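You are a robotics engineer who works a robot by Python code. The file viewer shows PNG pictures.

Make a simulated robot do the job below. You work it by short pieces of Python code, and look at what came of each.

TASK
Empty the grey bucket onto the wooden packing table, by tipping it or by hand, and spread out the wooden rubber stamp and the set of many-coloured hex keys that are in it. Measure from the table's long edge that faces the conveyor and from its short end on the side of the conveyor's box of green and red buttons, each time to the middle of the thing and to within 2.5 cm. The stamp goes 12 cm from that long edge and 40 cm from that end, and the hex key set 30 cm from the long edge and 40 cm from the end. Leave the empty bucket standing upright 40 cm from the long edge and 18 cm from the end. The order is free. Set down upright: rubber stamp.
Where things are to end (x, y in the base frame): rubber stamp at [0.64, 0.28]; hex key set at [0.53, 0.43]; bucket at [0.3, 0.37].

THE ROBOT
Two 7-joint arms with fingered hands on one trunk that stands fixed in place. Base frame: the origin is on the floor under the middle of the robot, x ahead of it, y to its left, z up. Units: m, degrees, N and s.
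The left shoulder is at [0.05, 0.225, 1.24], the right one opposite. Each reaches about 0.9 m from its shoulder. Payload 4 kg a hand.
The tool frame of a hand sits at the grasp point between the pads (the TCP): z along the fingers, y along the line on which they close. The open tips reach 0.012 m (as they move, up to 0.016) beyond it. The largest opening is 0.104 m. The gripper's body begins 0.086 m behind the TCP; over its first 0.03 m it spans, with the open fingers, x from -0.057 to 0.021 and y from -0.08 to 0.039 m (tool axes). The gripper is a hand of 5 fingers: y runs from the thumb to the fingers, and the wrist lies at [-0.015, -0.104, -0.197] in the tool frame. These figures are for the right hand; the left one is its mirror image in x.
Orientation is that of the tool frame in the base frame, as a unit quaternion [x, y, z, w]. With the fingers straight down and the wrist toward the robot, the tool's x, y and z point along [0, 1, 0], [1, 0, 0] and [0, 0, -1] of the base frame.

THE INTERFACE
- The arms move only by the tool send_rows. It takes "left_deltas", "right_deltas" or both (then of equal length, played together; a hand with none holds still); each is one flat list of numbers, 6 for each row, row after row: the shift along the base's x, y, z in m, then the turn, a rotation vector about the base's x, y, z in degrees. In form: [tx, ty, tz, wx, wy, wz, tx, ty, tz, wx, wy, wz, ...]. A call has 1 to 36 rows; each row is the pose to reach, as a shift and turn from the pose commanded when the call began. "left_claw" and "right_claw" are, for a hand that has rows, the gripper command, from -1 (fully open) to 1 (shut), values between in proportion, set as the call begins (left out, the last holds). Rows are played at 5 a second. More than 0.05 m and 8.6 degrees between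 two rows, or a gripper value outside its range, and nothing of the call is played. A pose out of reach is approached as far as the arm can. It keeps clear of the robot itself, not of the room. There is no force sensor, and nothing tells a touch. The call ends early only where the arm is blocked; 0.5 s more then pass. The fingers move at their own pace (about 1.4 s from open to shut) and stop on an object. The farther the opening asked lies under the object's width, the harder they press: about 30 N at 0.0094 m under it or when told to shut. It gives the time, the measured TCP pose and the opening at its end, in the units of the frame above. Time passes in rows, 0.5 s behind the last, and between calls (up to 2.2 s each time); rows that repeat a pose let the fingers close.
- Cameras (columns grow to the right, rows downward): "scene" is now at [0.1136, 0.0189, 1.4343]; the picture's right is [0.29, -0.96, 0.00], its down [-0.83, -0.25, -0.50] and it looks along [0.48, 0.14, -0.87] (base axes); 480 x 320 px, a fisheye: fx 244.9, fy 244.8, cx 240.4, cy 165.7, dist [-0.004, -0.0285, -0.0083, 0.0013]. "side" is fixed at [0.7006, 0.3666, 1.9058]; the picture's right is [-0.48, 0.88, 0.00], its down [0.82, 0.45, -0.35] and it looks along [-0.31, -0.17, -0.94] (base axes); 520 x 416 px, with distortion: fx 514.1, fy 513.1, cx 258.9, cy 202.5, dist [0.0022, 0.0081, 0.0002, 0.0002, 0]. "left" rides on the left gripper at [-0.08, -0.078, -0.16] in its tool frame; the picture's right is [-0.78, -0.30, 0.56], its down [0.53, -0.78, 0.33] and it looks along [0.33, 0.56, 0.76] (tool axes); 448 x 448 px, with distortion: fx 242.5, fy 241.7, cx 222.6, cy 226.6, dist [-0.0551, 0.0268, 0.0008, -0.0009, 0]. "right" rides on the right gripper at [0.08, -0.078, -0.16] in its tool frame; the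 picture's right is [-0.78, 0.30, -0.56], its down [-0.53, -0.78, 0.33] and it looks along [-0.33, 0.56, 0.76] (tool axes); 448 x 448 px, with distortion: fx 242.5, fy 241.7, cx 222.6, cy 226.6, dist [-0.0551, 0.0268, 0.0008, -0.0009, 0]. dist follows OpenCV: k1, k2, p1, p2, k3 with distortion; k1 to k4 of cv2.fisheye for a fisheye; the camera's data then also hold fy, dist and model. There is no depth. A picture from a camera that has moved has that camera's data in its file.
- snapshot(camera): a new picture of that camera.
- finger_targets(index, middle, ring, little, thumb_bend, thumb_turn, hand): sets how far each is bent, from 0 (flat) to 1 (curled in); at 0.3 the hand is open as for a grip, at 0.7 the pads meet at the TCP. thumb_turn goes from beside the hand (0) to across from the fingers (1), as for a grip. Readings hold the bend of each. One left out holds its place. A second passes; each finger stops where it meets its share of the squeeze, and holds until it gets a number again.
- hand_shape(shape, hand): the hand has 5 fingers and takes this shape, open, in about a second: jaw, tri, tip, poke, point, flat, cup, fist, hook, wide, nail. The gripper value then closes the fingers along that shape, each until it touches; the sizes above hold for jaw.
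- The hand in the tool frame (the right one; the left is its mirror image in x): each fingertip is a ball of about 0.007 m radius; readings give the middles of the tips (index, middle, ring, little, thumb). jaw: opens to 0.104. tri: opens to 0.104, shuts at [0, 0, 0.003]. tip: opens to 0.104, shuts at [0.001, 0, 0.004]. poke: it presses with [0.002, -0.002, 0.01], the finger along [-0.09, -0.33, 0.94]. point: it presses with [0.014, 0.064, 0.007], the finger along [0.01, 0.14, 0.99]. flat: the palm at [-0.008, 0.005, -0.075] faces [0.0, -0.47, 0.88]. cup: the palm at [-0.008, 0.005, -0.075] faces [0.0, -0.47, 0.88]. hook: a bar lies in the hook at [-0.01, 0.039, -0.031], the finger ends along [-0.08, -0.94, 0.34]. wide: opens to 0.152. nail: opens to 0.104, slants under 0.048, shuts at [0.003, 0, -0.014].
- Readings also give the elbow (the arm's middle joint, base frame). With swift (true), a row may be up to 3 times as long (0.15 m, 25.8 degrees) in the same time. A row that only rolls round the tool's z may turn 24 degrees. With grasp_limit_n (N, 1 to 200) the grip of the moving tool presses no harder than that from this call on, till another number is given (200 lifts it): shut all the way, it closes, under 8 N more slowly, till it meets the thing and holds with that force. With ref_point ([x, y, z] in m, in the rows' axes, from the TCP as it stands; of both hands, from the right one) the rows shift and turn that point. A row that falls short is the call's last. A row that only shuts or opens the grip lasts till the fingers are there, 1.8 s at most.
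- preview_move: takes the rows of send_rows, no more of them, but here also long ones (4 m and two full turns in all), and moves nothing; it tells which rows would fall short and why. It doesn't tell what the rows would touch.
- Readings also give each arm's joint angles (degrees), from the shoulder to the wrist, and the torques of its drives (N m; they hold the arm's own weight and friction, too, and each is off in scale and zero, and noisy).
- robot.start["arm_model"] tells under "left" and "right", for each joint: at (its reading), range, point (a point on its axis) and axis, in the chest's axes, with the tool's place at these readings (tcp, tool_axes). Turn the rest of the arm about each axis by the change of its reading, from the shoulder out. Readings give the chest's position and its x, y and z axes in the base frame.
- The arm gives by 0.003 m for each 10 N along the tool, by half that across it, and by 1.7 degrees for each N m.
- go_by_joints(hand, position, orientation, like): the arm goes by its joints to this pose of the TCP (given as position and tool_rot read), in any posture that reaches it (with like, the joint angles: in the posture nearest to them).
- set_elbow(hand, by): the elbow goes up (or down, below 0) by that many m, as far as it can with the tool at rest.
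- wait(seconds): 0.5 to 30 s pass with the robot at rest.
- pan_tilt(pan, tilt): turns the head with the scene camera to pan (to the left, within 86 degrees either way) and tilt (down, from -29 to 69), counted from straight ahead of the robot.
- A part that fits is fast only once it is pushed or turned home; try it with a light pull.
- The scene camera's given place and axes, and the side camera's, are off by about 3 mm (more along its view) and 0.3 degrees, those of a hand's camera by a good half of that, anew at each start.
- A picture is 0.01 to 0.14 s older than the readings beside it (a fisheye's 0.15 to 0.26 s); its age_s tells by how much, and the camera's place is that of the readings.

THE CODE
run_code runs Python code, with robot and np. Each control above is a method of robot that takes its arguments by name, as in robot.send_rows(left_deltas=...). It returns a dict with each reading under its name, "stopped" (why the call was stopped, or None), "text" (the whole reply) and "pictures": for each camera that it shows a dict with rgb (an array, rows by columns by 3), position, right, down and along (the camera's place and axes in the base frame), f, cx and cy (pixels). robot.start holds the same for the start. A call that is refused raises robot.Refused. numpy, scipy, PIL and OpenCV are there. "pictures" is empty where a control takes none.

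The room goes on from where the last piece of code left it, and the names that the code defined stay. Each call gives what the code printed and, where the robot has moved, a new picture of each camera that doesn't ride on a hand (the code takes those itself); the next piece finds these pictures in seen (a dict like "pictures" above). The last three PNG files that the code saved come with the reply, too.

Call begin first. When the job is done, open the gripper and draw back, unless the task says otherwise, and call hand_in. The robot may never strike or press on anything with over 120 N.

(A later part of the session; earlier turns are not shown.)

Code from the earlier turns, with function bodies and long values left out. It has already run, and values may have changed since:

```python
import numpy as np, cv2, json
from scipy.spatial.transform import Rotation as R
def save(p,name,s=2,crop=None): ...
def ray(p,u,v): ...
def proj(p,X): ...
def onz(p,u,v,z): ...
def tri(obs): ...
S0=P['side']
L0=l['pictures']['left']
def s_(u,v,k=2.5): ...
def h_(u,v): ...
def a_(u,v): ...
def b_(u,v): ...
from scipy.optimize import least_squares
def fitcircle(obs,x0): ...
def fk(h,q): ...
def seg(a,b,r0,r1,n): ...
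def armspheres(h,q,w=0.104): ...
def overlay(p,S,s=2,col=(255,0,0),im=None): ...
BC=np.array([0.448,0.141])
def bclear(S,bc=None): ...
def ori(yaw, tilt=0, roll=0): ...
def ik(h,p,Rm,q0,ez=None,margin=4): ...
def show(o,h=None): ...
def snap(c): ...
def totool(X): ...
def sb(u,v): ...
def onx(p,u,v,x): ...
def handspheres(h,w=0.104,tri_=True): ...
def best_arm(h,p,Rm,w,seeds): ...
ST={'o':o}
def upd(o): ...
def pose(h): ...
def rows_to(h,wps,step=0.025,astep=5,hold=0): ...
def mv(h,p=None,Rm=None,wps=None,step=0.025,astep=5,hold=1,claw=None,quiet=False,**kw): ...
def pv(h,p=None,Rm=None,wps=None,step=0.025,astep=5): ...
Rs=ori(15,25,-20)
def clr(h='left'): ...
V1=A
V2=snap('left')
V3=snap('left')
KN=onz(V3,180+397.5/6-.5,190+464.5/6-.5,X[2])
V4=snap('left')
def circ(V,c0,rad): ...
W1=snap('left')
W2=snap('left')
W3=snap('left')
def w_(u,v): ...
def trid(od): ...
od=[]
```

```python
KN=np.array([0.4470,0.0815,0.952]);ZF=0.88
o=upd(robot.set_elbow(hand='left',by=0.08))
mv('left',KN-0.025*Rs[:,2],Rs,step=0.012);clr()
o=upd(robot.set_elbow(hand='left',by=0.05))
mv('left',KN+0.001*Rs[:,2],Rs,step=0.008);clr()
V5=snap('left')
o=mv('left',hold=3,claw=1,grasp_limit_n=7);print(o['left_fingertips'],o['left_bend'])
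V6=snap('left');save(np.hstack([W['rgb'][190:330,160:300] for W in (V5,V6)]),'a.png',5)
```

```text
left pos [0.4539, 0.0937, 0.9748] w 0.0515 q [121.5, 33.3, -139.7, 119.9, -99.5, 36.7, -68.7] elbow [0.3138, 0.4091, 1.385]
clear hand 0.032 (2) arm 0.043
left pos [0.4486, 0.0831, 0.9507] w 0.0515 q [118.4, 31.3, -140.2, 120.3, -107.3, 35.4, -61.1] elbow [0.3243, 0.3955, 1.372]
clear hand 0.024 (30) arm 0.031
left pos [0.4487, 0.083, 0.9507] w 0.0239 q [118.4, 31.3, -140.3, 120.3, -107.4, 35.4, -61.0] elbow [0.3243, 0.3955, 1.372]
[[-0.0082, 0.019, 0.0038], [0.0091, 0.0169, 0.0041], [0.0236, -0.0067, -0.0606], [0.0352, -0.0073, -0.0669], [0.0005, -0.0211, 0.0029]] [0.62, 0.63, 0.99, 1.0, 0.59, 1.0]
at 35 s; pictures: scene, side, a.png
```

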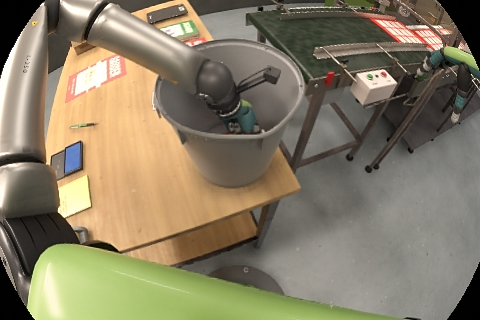

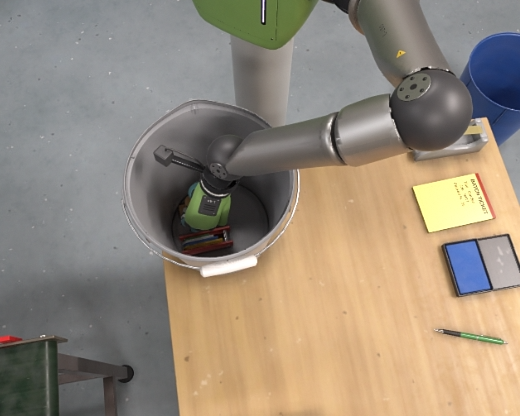

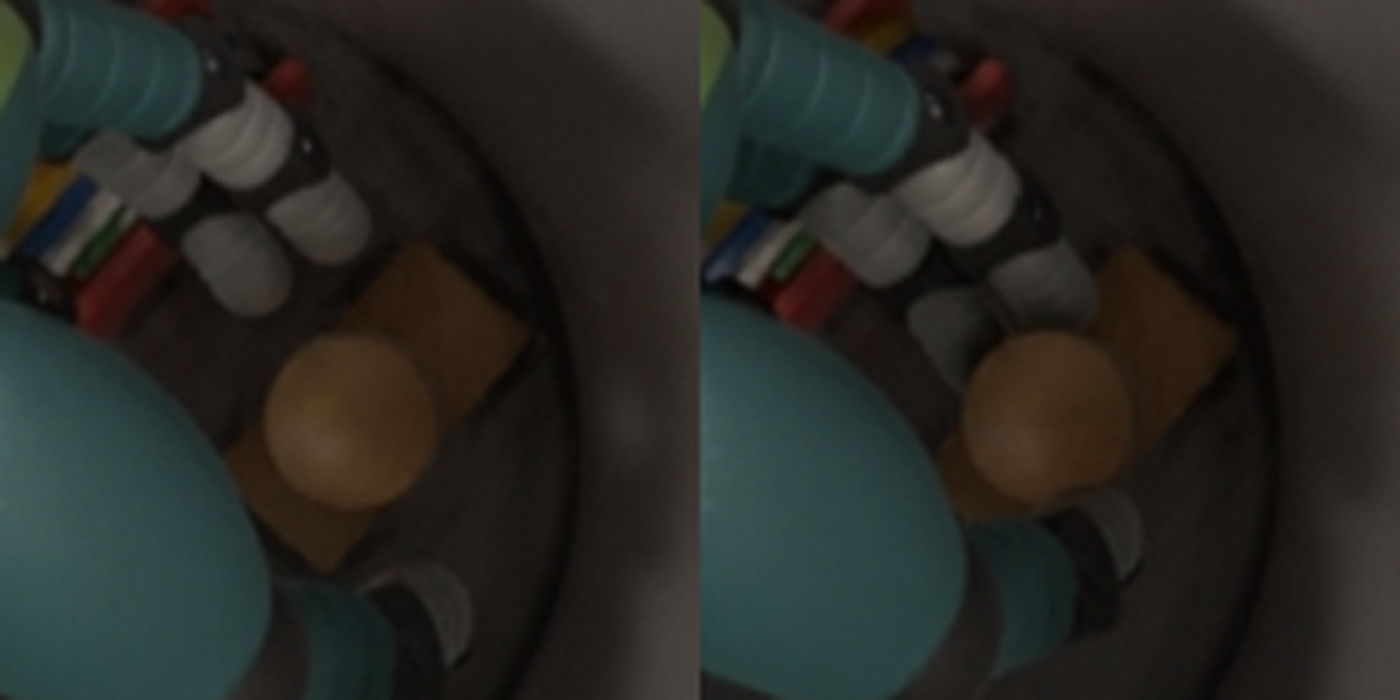

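```python
GP=pose('left')[0].copy()
o=mv('left',hold=2,claw=1,grasp_limit_n=11)
mv('left',wps=[(GP+[0,0.002,0.015],Rs),([0.447,0.10,1.02],Rs)],step=0.008);clr()
V7=snap('left');save(np.hstack([W['rgb'][190:330,160:300] for W in (V6,V7)]),'a.png',5)
```

```text
left pos [0.4486, 0.083, 0.9507] w 0.0215 q [118.4, 31.3, -140.3, 120.3, -107.4, 35.4, -61.0] elbow [0.3243, 0.3955, 1.372]
left pos [0.4461, 0.1003, 1.0189] w 0.0216 q [117.7, 44.0, -125.0, 122.8, -96.2, 51.0, -75.7] elbow [0.2857, 0.4541, 1.3523]
clear hand 0.052 (2) arm 0.065
at 39 s; pictures: scene, side, a.png
```

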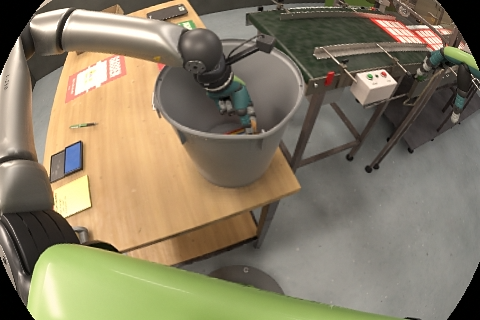

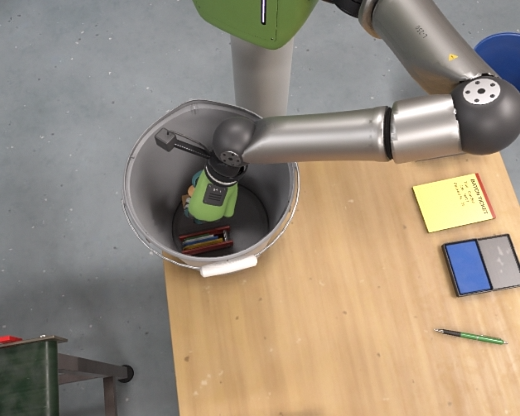

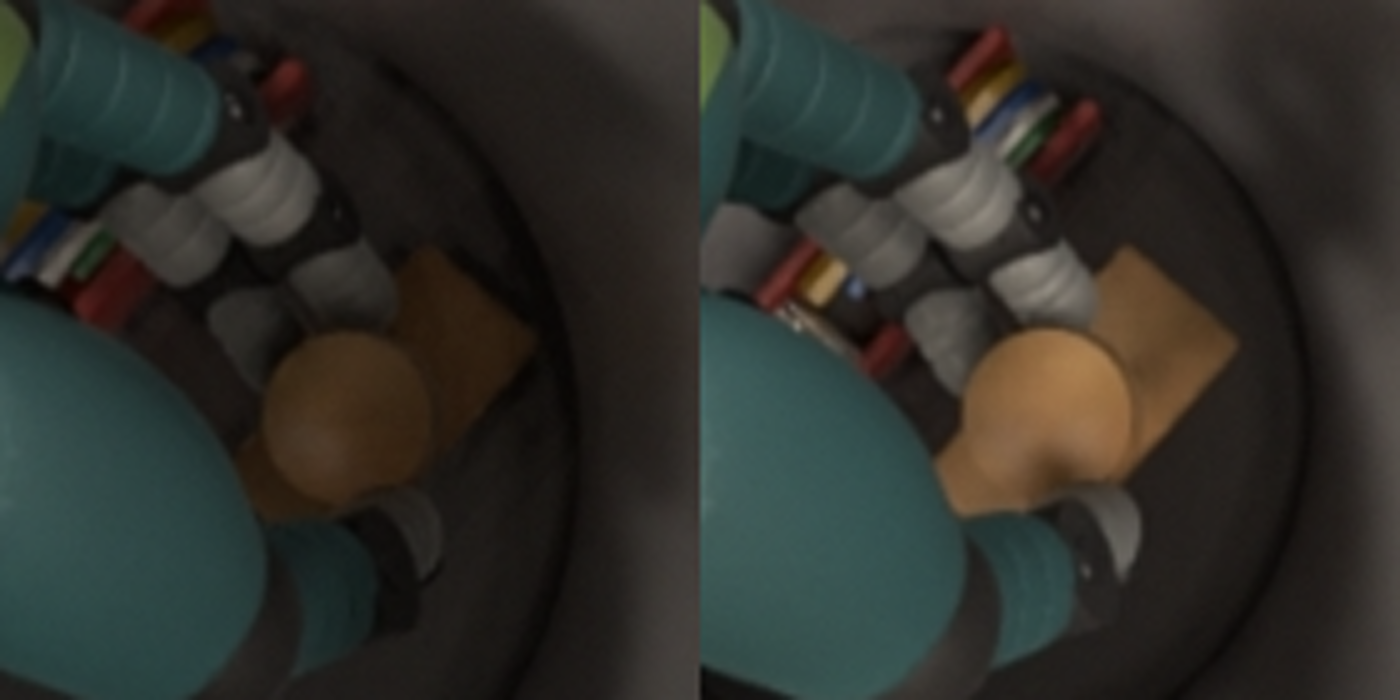

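```python
mv('left',wps=[([0.446,0.115,1.15],Rs),([0.446,0.125,1.26],Rs)],step=0.018)
V8=snap('left');save(V8,'a.png',2)
print('grip end',tri([(S0,*s_(640,651)),(L0,*h_(693,190))]))
for z in(1.09,1.11,1.13): print(z,[onz(S0,*s_(*q),z) for q in[(505,680),(572,667),(640,651)]])
def oclear(S,bc=None):
    bc=BC if bc is None else bc
    rr=np.linalg.norm(S[:,:2]-bc,axis=1); z=S[:,2]
    Pq=np.c_[rr,z];d=[]
    for a,b in [((0.1,0.875),(0.135,1.14)),((0.0,1.14),(0.138,1.14))]:
        a=np.array(a);e=np.array(b)-a;t=np.clip(((Pq-a)@e)/(e@e),0,1);d.append(np.linalg.norm(Pq-(a+t[:,None]*e),axis=1))
    return np.min(d,0)-S[:,3]
S=handspheres('left',0.05)
for Rm in (Rs,R.from_euler('z',-20,degrees=True).as_matrix()@Rs,R.from_euler('z',20,degrees=True).as_matrix()@Rs):
    T=S.copy();T[:,:3]=S[:,:3]@Rm.T+[0.641,0.283,0.948];c=oclear(T);print(c.min(),c.argmin(),T[c.argmin()])
```

```text
left pos [0.4468, 0.1234, 1.2605] w 0.0224 q [138.1, 47.2, -109.5, 109.7, -63.1, 76.8, -95.4] elbow [0.2203, 0.469, 1.4225]
grip end (array([0.5295, 0.2703, 1.1234]), [0.0024, 0.0024])
1.09 [array([0.5803, 0.1963, 1.09  ]), array([0.5522, 0.2301, 1.09  ]), array([0.5218, 0.2637, 1.09  ])]
1.11 [array([0.5832, 0.2005, 1.11  ]), array([0.5558, 0.2334, 1.11  ]), array([0.5262, 0.2662, 1.11  ])]
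1.13 [array([0.5862, 0.2047, 1.13  ]), array([0.5595, 0.2368, 1.13  ]), array([0.5306, 0.2687, 1.13  ])]
0.07714246439677469 47 [0.6486 0.2631 1.1558 0.021 ]
0.07033093566280066 47 [0.6413 0.2617 1.1558 0.021 ]
0.05700382801570407 43 [0.5794 0.3393 1.1551 0.044 ]
at 42 s; pictures: scene, side, a.png
```

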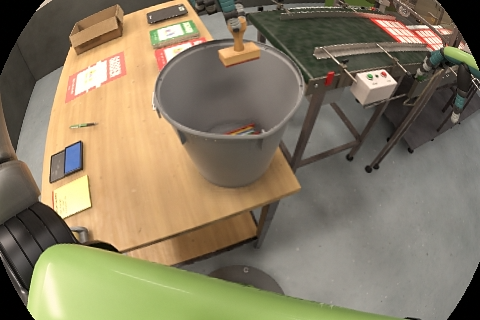

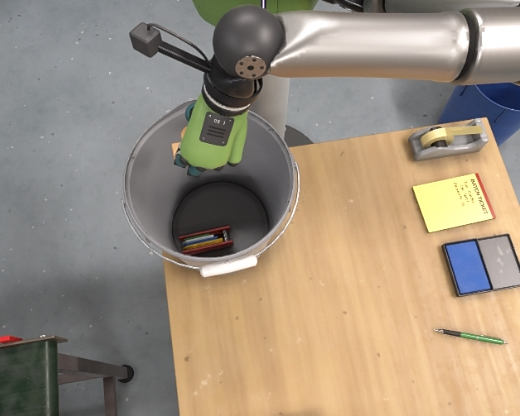

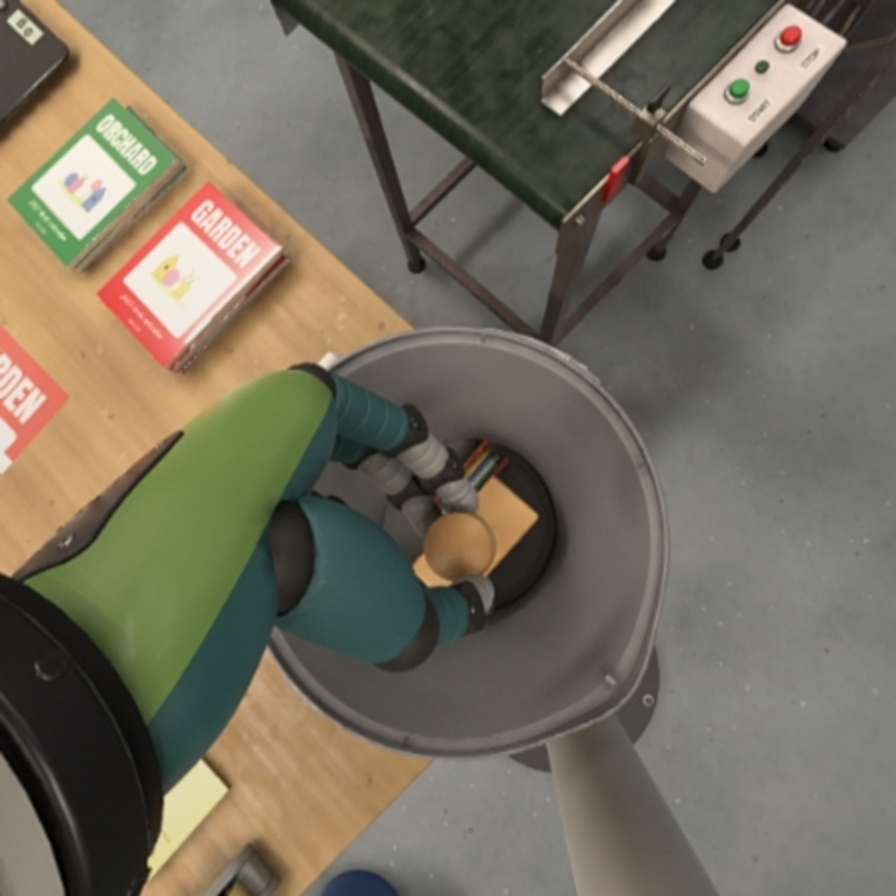

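```python
TS=np.array([0.641,0.283])
pv('left',wps=[([*TS,1.26],Rs),([*TS,0.95],Rs)])
mv('left',[*TS,1.26],Rs,step=0.02);U1=snap('left')
mv('left',[*TS,1.12],Rs,step=0.02);U2=snap('left')
def oc(h='left'):
    o=ST['o'];c=oclear(armspheres(h,o[h+'_joint angles'],o[h+'_gripper_width']));print('outside clear hand %.3f arm %.3f'%(c[:-14].min(),c[-14:].min()))
oc()
mv('left',[*TS,1.02],Rs,step=0.02);U3=snap('left');oc()
save(U1,'a.png',2);save(U3,'b.png',2)
```

```text
every row is in reach
left fingertips at the last pose, as now bent (base frame): [[0.658, 0.279, 0.943], [0.65, 0.294, 0.938], [0.646, 0.333, 1.001], [0.642, 0.345, 1.001], [0.621, 0.279, 0.956]]
left pos [0.64, 0.2835, 1.2604] w 0.0219 q [122.5, 40.0, -110.7, 59.4, -63.2, 83.1, -136.6] elbow [0.2895, 0.4353, 1.3855]
left pos [0.6406, 0.2829, 1.1198] w 0.0112 q [112.7, 46.0, -113.9, 71.8, -68.3, 68.1, -133.4] elbow [0.289, 0.4625, 1.3286]
outside clear hand 0.081 arm 0.183
left pos [0.6413, 0.283, 1.0186] w 0.0088 q [104.1, 46.5, -116.4, 73.7, -71.2, 57.4, -133.2] elbow [0.2973, 0.4633, 1.2944]
outside clear hand 0.092 arm 0.113
at 49 s; pictures: scene, side, a.png, b.png
```

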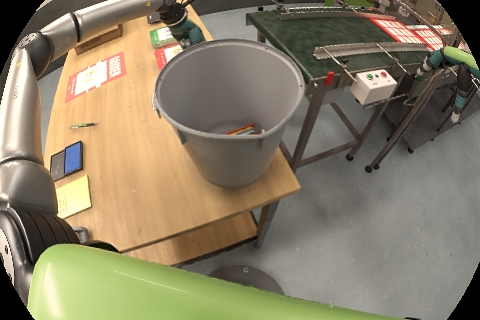

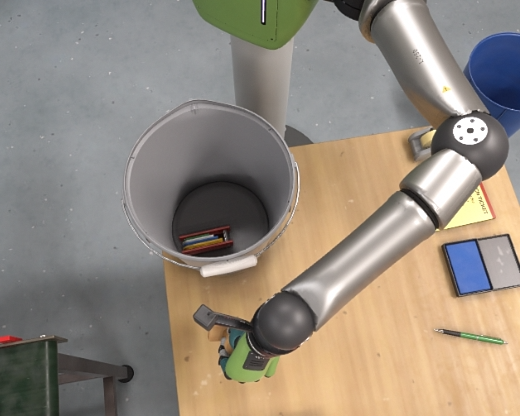

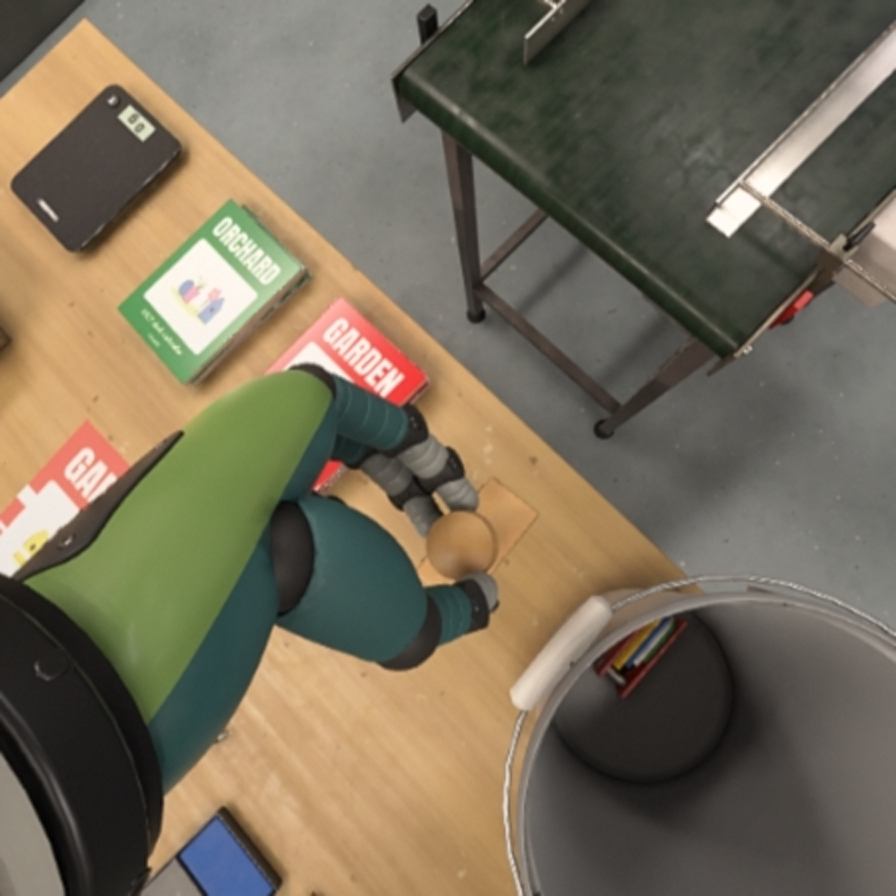

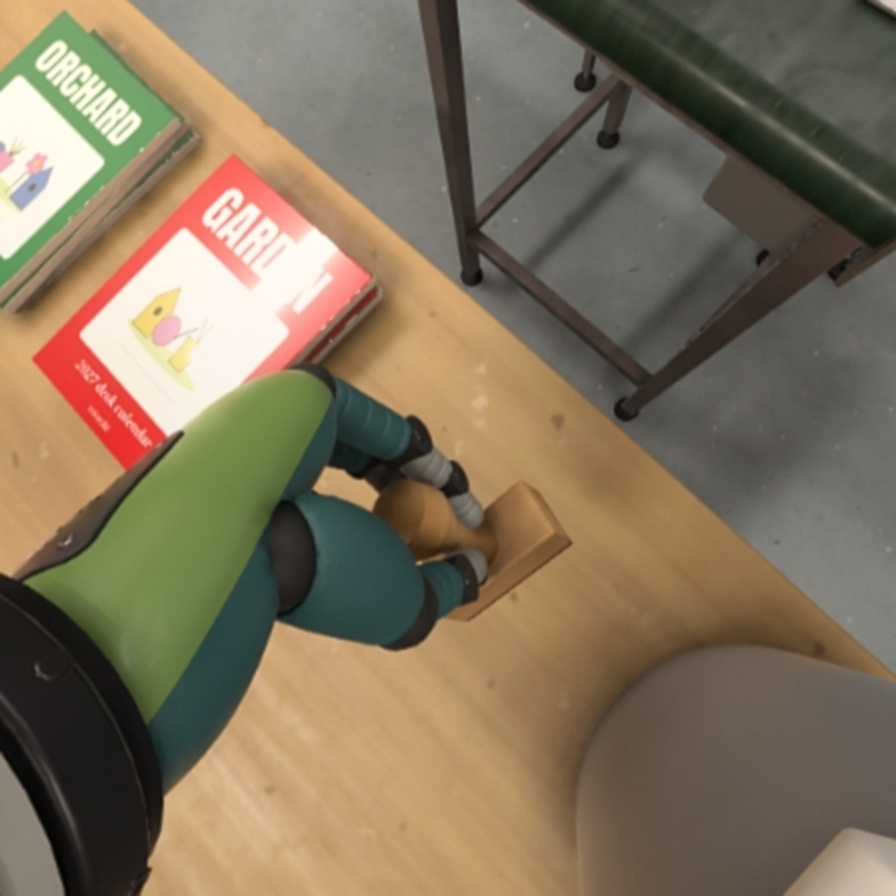

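```python
o=upd(robot.wait(seconds=1));show(o,'left');print(o['left_fingertips'],o['left_bend'])
U4=snap('left');U4s=snap('side')
save(np.hstack([W['rgb'][210:330,175:305] for W in (U2,U4)]),'a.png',7)
save(U4s,'b.png',8,(185,290,295,400))
```

```text
left pos [0.642, 0.2822, 1.0191] w 0.0088 q [104.2, 46.6, -116.5, 73.8, -71.2, 57.4, -133.2] elbow [0.302, 0.4692, 1.292]
[[-0.0083, 0.0103, 0.0035], [0.0091, 0.0083, 0.0032], [0.0247, -0.0055, -0.0653], [0.0373, -0.0054, -0.0698], [-0.0007, -0.0097, 0.0022]] [0.68, 0.7, 1.0, 1.0, 0.67, 1.0]
at 50 s; pictures: scene, side, a.png, b.png
```

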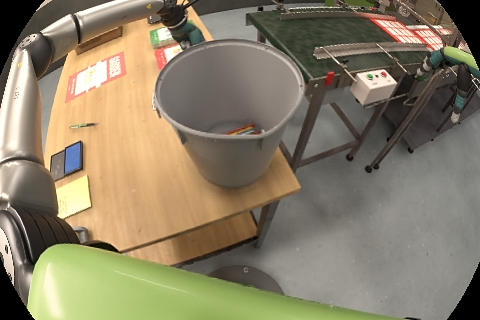

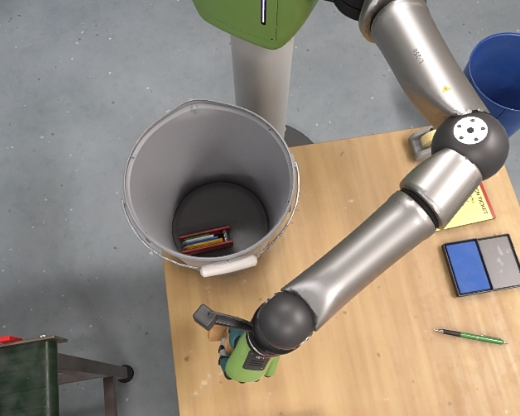

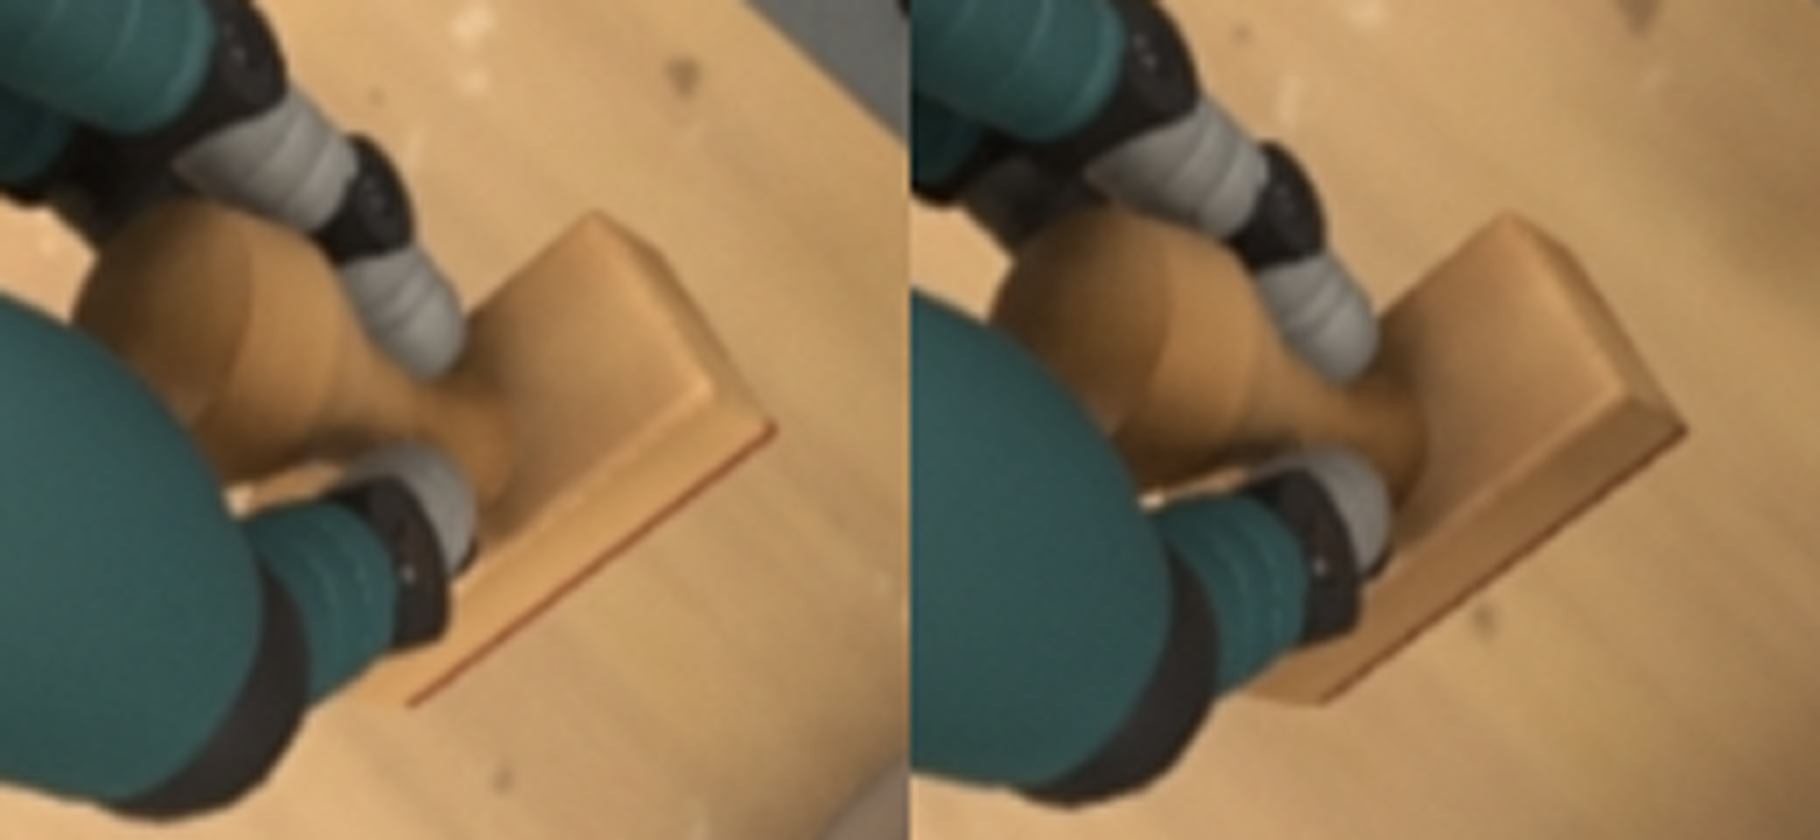

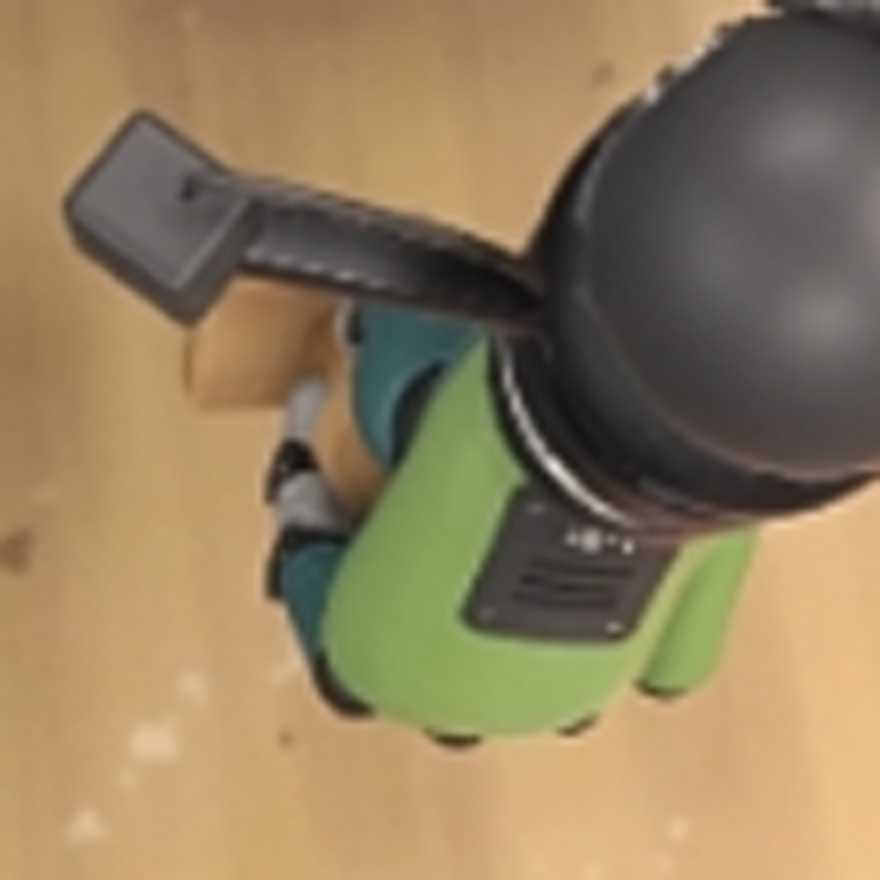

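```python
def u_(u,v): return 175+((u%910)+.5)/7-.5,210+(v+.5)/7-.5
pL,RL=pose('left')
a,b=0.0305,0.0145
def fitst(V,obs,x0):
    def f(x):
        Rm=R.from_rotvec(x[3:6]).as_matrix();e=[]
        for P_,uv,w in obs:
            P_=np.array(P_,float);P_[2]=-x[6] if P_[2]==-1 else P_[2]
            e+=list((proj(V,Rm@P_+x[:3])[0]-uv)*w)
        return e+[(x[6]-0.02)*100]
    s=least_squares(f,x0);return s
# stamp x: long axis (toward -48 deg), y: toward 42 deg
obs=[((a,b,0),u_(1508,208),1),((a,-b,0),u_(1628,390),1),((a,b,-1),u_(1570,252),1),((a,-b,-1),u_(1690,430),1),((-a,-b,-1),u_(1322,706),1),((0,0,0.054),u_(1122,338),.5)]
s=fitst(U4,obs,np.r_[pL+[0,0,-0.02],0,0,np.radians(-48),0.02]);Rst=R.from_rotvec(s.x[3:6]).as_matrix()
print(s.x,np.round(s.fun,1));print('axis',Rst[:,2],'in tool',RL.T@Rst[:,2],'origin tool',totool(s.x[:3]),'long',RL.T@Rst[:,0])
h2=lambda u,v:(u/2-.25,v/2-.25)
print(tri([(U1,*h2(533,461)),(U3,*h2(557,421)),(S0,*s_(467,897)),(L0,*h_(642,160))][:3]))
print(tri([(U1,*h2(533,461)),(U3,*h2(557,421)),(U2,*u_(683,76))]))
print(tri([(U3,*h2(491,683)),(S0,*s_(650,748)),(U2,*u_(503,778))]))
print(tri([(U3,*h2(269,790)),(S0,*s_(861,781)),(L0,*h_(494,407))]))
print(tri([(U3,*h2(269,790)),(L0,*h_(494,407))]))
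```

```text
[ 0.6385  0.2743  1.0024 -0.5503  0.0651 -1.0592  0.0204] [-0.3  0.2  0.7  0.  -0.2  0.6  0.1 -0.3 -0.1 -0.4 -0.5 -0.1  0. ]
axis [0.309  0.3977 0.8639] in tool [-0.0355 -0.0011 -0.9994] origin tool [-0.0004  0.0021  0.0187] long [-0.9876  0.1531  0.0349]
(array([0.7077, 0.2172, 0.8848]), [0.0013, 0.0019, 0.0032])
(array([0.7078, 0.217 , 0.8797]), [0.0009, 0.0015, 0.0023])
(array([0.5448, 0.2845, 0.8953]), [0.0024, 0.0013, 0.0011])
(array([0.4855, 0.4435, 0.8844]), [0.002, 0.003, 0.002])
(array([0.4849, 0.4461, 0.8818]), [0.0007, 0.0007])
at 50 s; pictures: none, as the robot has not moved
```

```python
ax_t=RL.T@Rst[:,2];org_t=totool(s.x[:3])
def upright(yaw):
    Rm=ori(yaw);v=Rm@ax_t;rv=np.cross(v,[0,0,1]);return R.from_rotvec(rv/np.linalg.norm(rv)*np.arcsin(np.linalg.norm(rv))).as_matrix()@Rm
qc=np.array(ST['o']['left_joint angles'])
for yaw in (-40,-50,-60,-70,-80,-90):
    Rm=upright(yaw)
    for ez in (1.2,1.3):
        q,e=ik('left',np.r_[TS,0.92],Rm,qc,ez);c=oclear(armspheres('left',q,0.05))
        print(yaw,np.round(q),round(e,2),fk('left',q)[2][3],round(c.min(),3),c.argmin())
pv('left',wps=[([0.64,0.36,1.03],None),([0.64,0.36,1.03],upright(-70)),([*TS,0.97],None),([*TS,0.92],None)],astep=6)
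```

```text
-40 [ 107.   46. -139.   90.  -90.   16. -168.] 5.34 [0.2979 0.4663 1.2992] -0.007 49
-40 [ 107.   45. -139.   90.  -90.   15. -168.] 5.34 [0.2982 0.4658 1.3   ] -0.007 49
-50 [ 109.   44. -143.   93.  -96.   11. -168.] 8.32 [0.3006 0.4614 1.3072] -0.005 49
-50 [ 109.   44. -143.   93.  -96.   11. -168.] 8.32 [0.3006 0.4614 1.3072] -0.005 49
-60 [ 108.   45. -143.   95. -104.    9. -168.] 11.23 [0.3007 0.4624 1.3032] -0.002 49
-60 [ 108.   45. -143.   95. -104.    9. -168.] 11.23 [0.3007 0.4624 1.3032] -0.002 49
-70 [ 106.   45. -143.   96. -113.    6. -168.] 14.05 [0.3018 0.4627 1.2973] -0.005 49
-70 [ 106.   45. -143.   96. -113.    6. -168.] 14.05 [0.3018 0.4627 1.2973] -0.005 49
-80 [ 105.   45. -143.   96. -122.    2. -168.] 16.76 [0.3033 0.463  1.2889] -0.019 47
-80 [ 105.   45. -143.   96. -122.    2. -168.] 16.76 [0.3033 0.463  1.2889] -0.019 47
-90 [  76.   21. -143.    6. -160.  -91. -114.] 10.3 [0.3675 0.3394 1.1433] 0.021 66
-90 [  76.   21. -143.    6. -160.  -91. -114.] 10.3 [0.3675 0.3394 1.1433] 0.021 66
left hand would fall short: row 10, 11, 12, 13, 14, 15, 16, 17, 18, 19, 20, 21, 22, 23, 24, 25, 26 (row 10: joint 7 at its end (1 is at the shoulder); short by 0.001 m and 7.0 degrees; another posture of the arm reaches the last pose)
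left fingertips at the last pose, as now bent (base frame): [[0.636, 0.272, 0.918], [0.652, 0.28, 0.918], [0.665, 0.298, 0.986], [0.676, 0.303, 0.99], [0.636, 0.294, 0.919]]
at 50 s; pictures: scene, side
```

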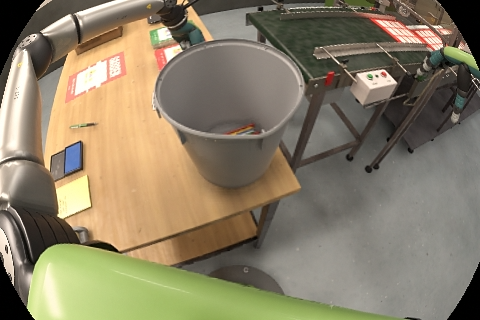

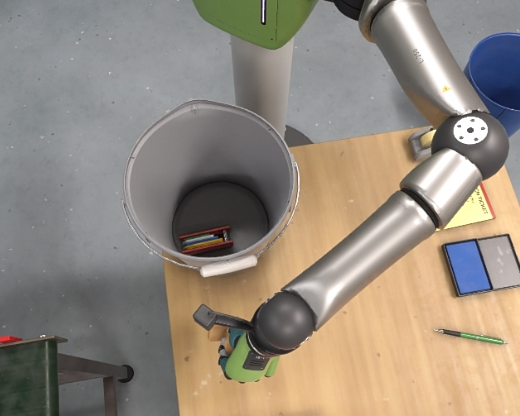

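```python
qs=np.array([95,50,-110,90,60,-20,20.])
for yaw in (-55,-65,-75,-85):
    Rm=upright(yaw)
    for ez in (1.15,1.22,1.3):
        q,e=ik('left',np.r_[TS,0.92],Rm,qs,ez);c=oclear(armspheres('left',q,0.05))
        print(yaw,np.round(q),round(e,2),fk('left',q)[2][3],round(c.min(),3),c.argmin())
PA=np.array([0.62,0.48,1.10])
qa,e=ik('left',PA,ori(10,10,-5),qc,1.3);print(qa,e)
qb,e=ik('left',PA,upright(-70),qs,1.3);print(qb,e)
for s_i in np.linspace(0,1,9):
    q=qa+(qb-qa)*s_i;p,Rm,pts,_=fk('left',q);print(p,Rm[:,2],round(oclear(armspheres('left',q,0.05)).min(),3))
```

```text
-55 [ 68.  48. -73.  69. 102. -57. -44.] 0.0 [0.283  0.4717 1.15  ] 0.035 47
-55 [  87.   48. -107.   69.  126.  -45.  -51.] 0.0 [0.2986 0.4721 1.22  ] 0.035 47
-55 [ 103.   40. -139.   69.  160.  -36.  -69.] 0.0 [0.3218 0.4423 1.2859] 0.035 47
-65 [ 69.  45. -72.  63. 107. -64. -57.] 0.0 [0.2959 0.4589 1.15  ] 0.055 47
-65 [  87.   45. -108.   63.  134.  -52.  -65.] 0.0 [0.3111 0.4588 1.22  ] 0.055 47
-65 [  99.   39. -134.   63.  160.  -46.  -78.] 0.0 [0.3287 0.4362 1.2711] 0.055 47
-75 [ 70.  41. -72.  56. 110. -71. -69.] 0.0 [0.3106 0.4424 1.15  ] 0.075 47
-75 [  87.   41. -110.   56.  140.  -60.  -78.] 0.0 [0.3255 0.4416 1.2199] 0.075 47
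-75 [  96.   37. -131.   56.  160.  -56.  -87.] 0.0 [0.3383 0.4244 1.2581] 0.075 47
-85 [ 71.  37. -71.  48. 111. -79. -80.] 0.0 [0.3265 0.4217 1.15  ] 0.091 1
-85 [  88.   37. -113.   48.  145.  -68.  -89.] 0.0 [0.3412 0.4199 1.2199] 0.091 1
-85 [  94.   34. -129.   48.  160.  -65.  -95.] 0.01 [0.3499 0.4074 1.2457] 0.091 1
[ 112.2115   62.6474 -111.796    72.7377  -84.7737   64.2319 -158.6128] 7.047351919879928e-07
[ 106.2404   46.5965 -123.6081   32.6833  151.1224  -88.6446  -88.0521] 2.2884919332232462e-05
[0.62 0.48 1.1 ] [-0.1553 -0.1159 -0.9811] 0.194
[0.6884 0.4037 1.1587] [ 0.1371 -0.6642 -0.7348] 0.182
[0.7547 0.4098 1.2526] [ 0.4846 -0.8536 -0.1909] 0.255
[0.797  0.4982 1.317 ] [ 0.772  -0.5474  0.3229] 0.257
[0.7981 0.6161 1.3077] [0.8697 0.0774 0.4876] 0.256
[0.7606 0.692  1.2295] [0.7392 0.6415 0.2051] 0.249
[0.706  0.6814 1.1321] [ 0.4654  0.816  -0.3428] 0.239
[0.657  0.5931 1.0774] [ 0.1824  0.5305 -0.8278] 0.229
[0.62 0.48 1.1 ] [-0.0337 -0.0111 -0.9994] 0.198
at 50 s; pictures: none, as the robot has not moved
```

```python
Rz=lambda a:R.from_euler('z',a,degrees=True).as_matrix()
PA=np.array([0.60,0.46,1.06])
print(Rs@[0,.6,.8])
q=qc.copy()
for a_i in range(0,281,40):
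    q,e=ik('left',PA,Rz(a_i)@Rs,q,1.28);print(a_i,np.round(q),round(e,2),round(oclear(armspheres('left',q,0.03)).min(),3))
for p_,Rm in [(PA,upright(-68)),(np.r_[TS,1.0],upright(-68)),(np.r_[TS,0.92],upright(-68))]:
    q,e=ik('left',p_,Rm,q,1.22);print(np.round(q),round(e,2),round(oclear(armspheres('left',q,0.03)).min(),3))
mv('left',PA,Rs,step=0.018)
pv('left',wps=[(PA,Rz(a_i)@Rs) for a_i in (70,140,210,280)],astep=8.5)
```

```text
[ 0.2892 -0.2058 -0.9349]
0 [ 105.   61. -109.   64.  -69.   70. -155.] 0.0 0.202
40 [ 108.   68. -110.   81.  -89.   68. -101.] 0.0 0.188
80 [ 107.   66. -108.   88. -103.   79.  -51.] 0.0 0.158
120 [ 103.   58. -104.   84. -103.   95.  -10.] 0.0 0.131
160 [ 100.   48. -103.   69.  -94.  104.   24.] 0.0 0.124
200 [  99.   39. -106.   48.  -80.  108.   53.] 0.0 0.135
240 [ 100.   29. -127.   22.  -51.  106.   76.] 0.0 0.127
280 [  99.   29. -143.   15.  -26.  101.  107.] 0.0 0.126
[ 83.  57. -72.  51. -65.  88. 108.] 0.0 0.179
[ 85.  47. -90.  65. -60.  65. 122.] 0.0 0.06
[  87.   44. -108.   61.  -44.   54.  111.] 0.0 0.061
left pos [0.5995, 0.4614, 1.0613] w 0.0088 q [107.3, 60.7, -114.1, 63.5, -65.7, 68.7, -156.9] elbow [0.2321, 0.5238, 1.2875]
left hand would fall short: row 24, 25, 26, 27, 28, 29, 30, 31, 32, 33, 34, 35, 36 (row 24: joint 7 at its end (1 is at the shoulder); short by 0.0 m and 157.0 degrees; another posture of the arm reaches the last pose)
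left fingertips at the last pose, as now bent (base frame): [[0.596, 0.448, 1.055], [0.609, 0.459, 1.051], [0.649, 0.463, 1.11], [0.661, 0.469, 1.11], [0.595, 0.468, 1.063]]
at 52 s; pictures: scene, side
```

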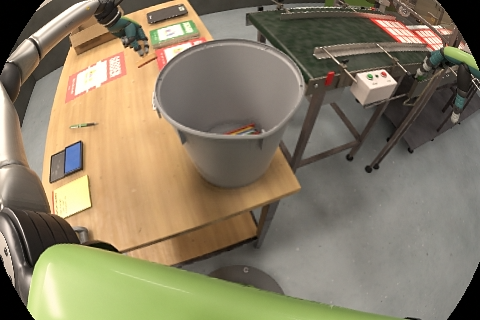

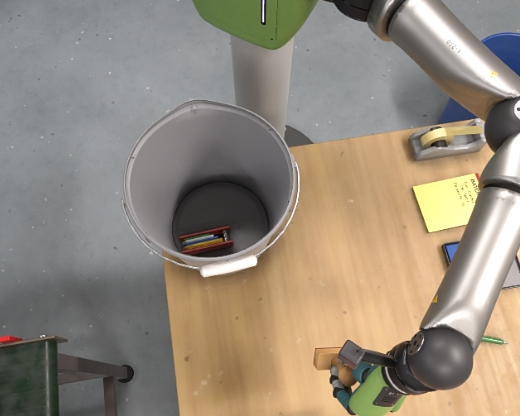

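```python
def spin(h,dq,n):
    q=np.array(ST['o'][h+'_joint angles']);p0,R0_=pose(h);pm,Rm0,_,_=fk(h,q);w=[]
    for i in range(1,n+1):
        qq=q.copy();qq[6]+=dq*i/n;p,Rm,_,_=fk(h,qq);w.append((p0+p-pm,Rm@Rm0.T@R0_))
    return w
w=spin('left',130,22);print(w[-1][0],min(x[0][2] for x in w));r_=pv('left',wps=w,astep=8)
if 'every row' in r_['text']:
    mv('left',wps=w,astep=8)
    w=spin('left',110-ST['o']['left_joint angles'][6],24);print(w[-1][0],min(x[0][2] for x in w));r_=pv('left',wps=w,astep=8)
    if 'every row' in r_['text']: mv('left',wps=w,astep=8)
save(snap('left'),'a.png',2)
```

```text
[0.6613 0.4905 1.0743] 1.062728569704118
every row is in reach
left fingertips at the last pose, as now bent (base frame): [[0.662, 0.498, 1.063], [0.656, 0.483, 1.066], [0.604, 0.494, 1.115], [0.596, 0.484, 1.118], [0.668, 0.489, 1.081]]
left pos [0.6612, 0.4903, 1.0735] w 0.0087 q [111.7, 59.4, -122.4, 63.2, -60.4, 66.6, -28.7] elbow [0.2297, 0.5176, 1.3021]
[0.5985 0.5148 1.0484] 1.0484120504957941
every row is in reach
left fingertips at the last pose, as now bent (base frame): [[0.596, 0.504, 1.042], [0.61, 0.513, 1.045], [0.618, 0.506, 1.116], [0.629, 0.51, 1.122], [0.593, 0.524, 1.05]]
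left pos [0.5982, 0.5148, 1.0507] w 0.0087 q [113.5, 58.5, -125.8, 62.8, -58.1, 66.2, 109.1] elbow [0.2347, 0.5183, 1.3088]
at 63 s; pictures: scene, side, a.png
```

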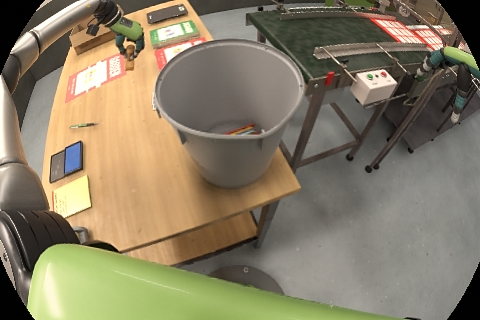

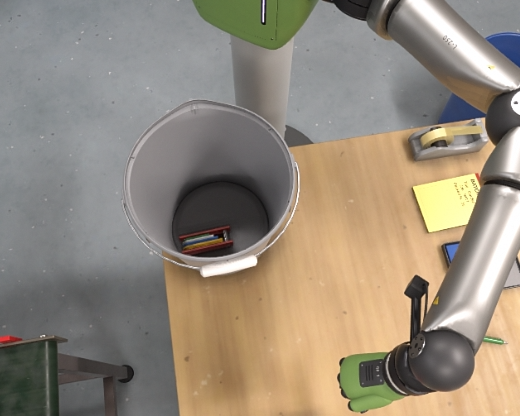

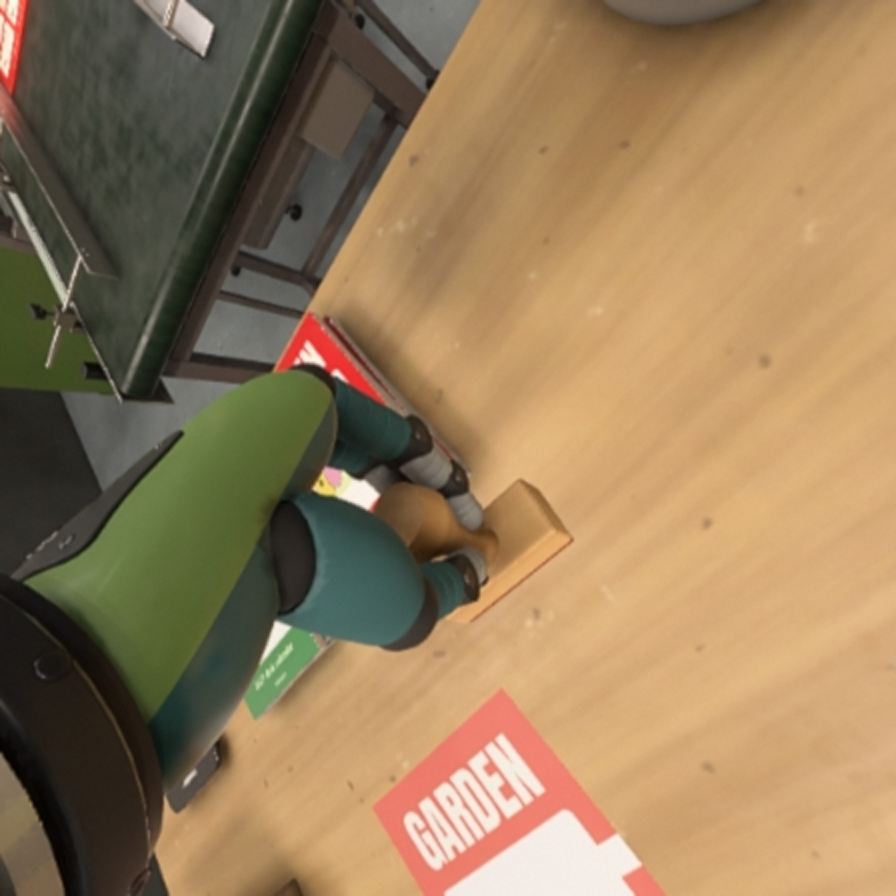

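```python
U5=snap('left')
def blob(V,uv,r=4,sign=1):
    g=V['rgb'].astype(float).mean(2);u,v=int(round(uv[0])),int(round(uv[1]))
    pt=g[v-r:v+r+1,u-r:u+r+1];w=np.clip(sign*(np.median(pt)-pt),0,None);w=np.clip(w-w.max()*.35,0,None)
    yy,xx=np.mgrid[-r:r+1,-r:r+1];return u+(w*xx).sum()/w.sum(),v+(w*yy).sum()/w.sum()
for X0 in ([0.7077,0.2172,0.882],[0.485,0.446,0.882],onz(U3,*h2(491,683),0.882)):
    ob=[]
    for V in (U3,U5,L0,U2):
        uv=proj(V,X0)[0]
        if 6<uv[0]<440 and 6<uv[1]<440: ob.append((V,*blob(V,uv)))
    print(tri(ob),tri(ob[:2]))
Ru=upright(-68)
mv('left',[0.63,0.40,1.0],Ru,step=0.018);oc()
off=Ru@org_t;print(off)
mv('left',[TS[0]-off[0],TS[1]-off[1],0.96],Ru,step=0.015);oc()
U6=snap('left');save(U6,'a.png',2)
```

```text
(array([0.7076, 0.2153, 0.878 ]), [0.0024, 0.0036, 0.0042, 0.001]) (array([0.707 , 0.2182, 0.8854]), [0.0004, 0.0004])
(array([0.4852, 0.4445, 0.8824]), [0.0013, 0.0003, 0.0015, 0.0025]) (array([0.4859, 0.4448, 0.8838]), [0.0006, 0.0006])
(array([0.5416, 0.286 , 0.8833]), [0.0014, 0.0004, 0.0012, 0.0023]) (array([0.5419, 0.287 , 0.885 ]), [0.0006, 0.0006])
left pos [0.6296, 0.3997, 0.9978] w 0.0076 q [96.7, 49.9, -114.4, 51.9, -37.2, 69.1, 101.6] elbow [0.2893, 0.4791, 1.2573]
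outside clear hand 0.157 arm 0.197
[-0.0002 -0.0023 -0.0187]
left pos [0.6414, 0.2868, 0.9599] w 0.0071 q [94.3, 44.4, -114.6, 62.6, -39.9, 55.2, 111.2] elbow [0.3141, 0.4569, 1.2538]
outside clear hand 0.056 arm 0.115
at 67 s; pictures: scene, side, a.png
```

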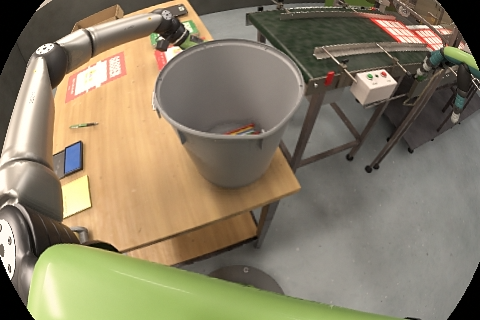

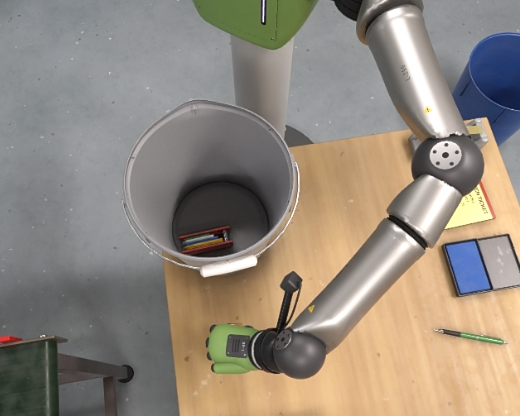

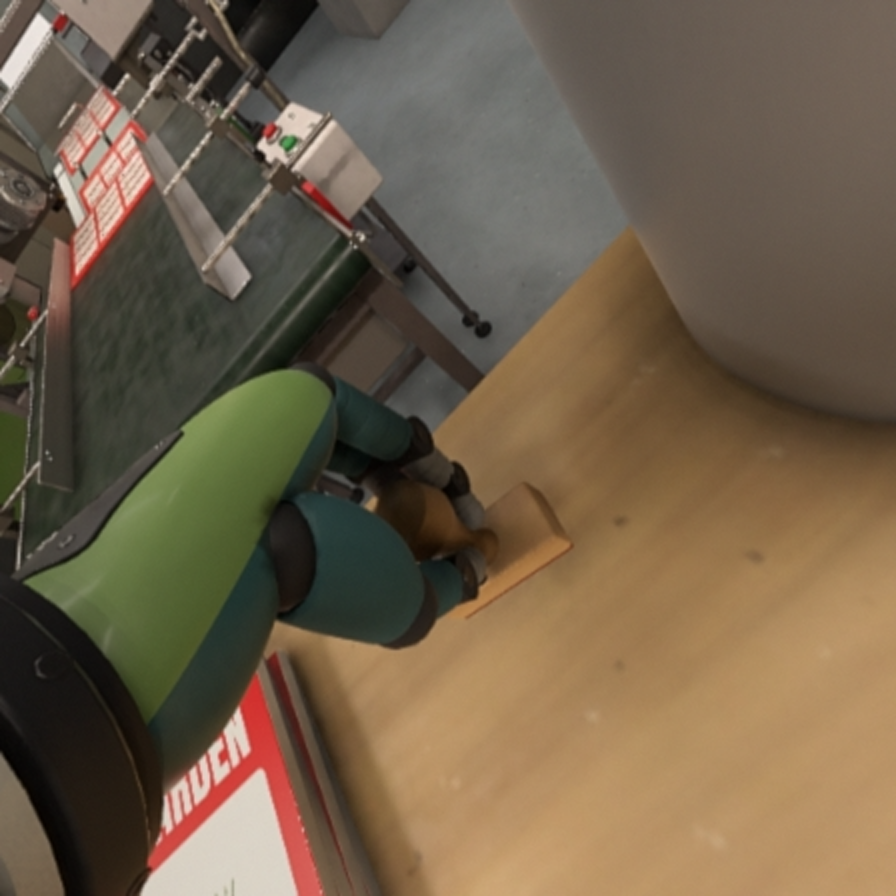

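```python
px,py=TS[0]-off[0],TS[1]-off[1]-0.001
ims=[]
for z in (0.934,0.929,0.926,0.923):
    o=mv('left',[px,py,z],Ru,step=0.006,quiet=True);print(z,o['left_position'],o['left_gripper_width'],o['left_joint torques'])
    ims.append(snap('left'))
save(np.hstack([W['rgb'][230:330,205:305] for W in ims]),'a.png',4.5)
```

```text
0.934 [0.6421, 0.2838, 0.9346] 0.0063 [14.37, -0.14, 8.53, -1.84, 0.84, -0.17, -0.03]
0.929 [0.64, 0.2855, 0.9292] 0.0063 [14.17, -0.48, 8.51, -1.93, 0.84, -0.13, -0.02]
0.926 [0.6413, 0.2816, 0.9255] 0.0063 [14.36, -0.28, 8.29, -1.73, 0.76, -0.32, 0.05]
0.923 [0.6421, 0.2849, 0.9239] 0.0073 [14.9, 0.62, 7.96, -1.37, 0.69, -0.29, 0.05]
at 71 s; pictures: scene, side, a.png
```

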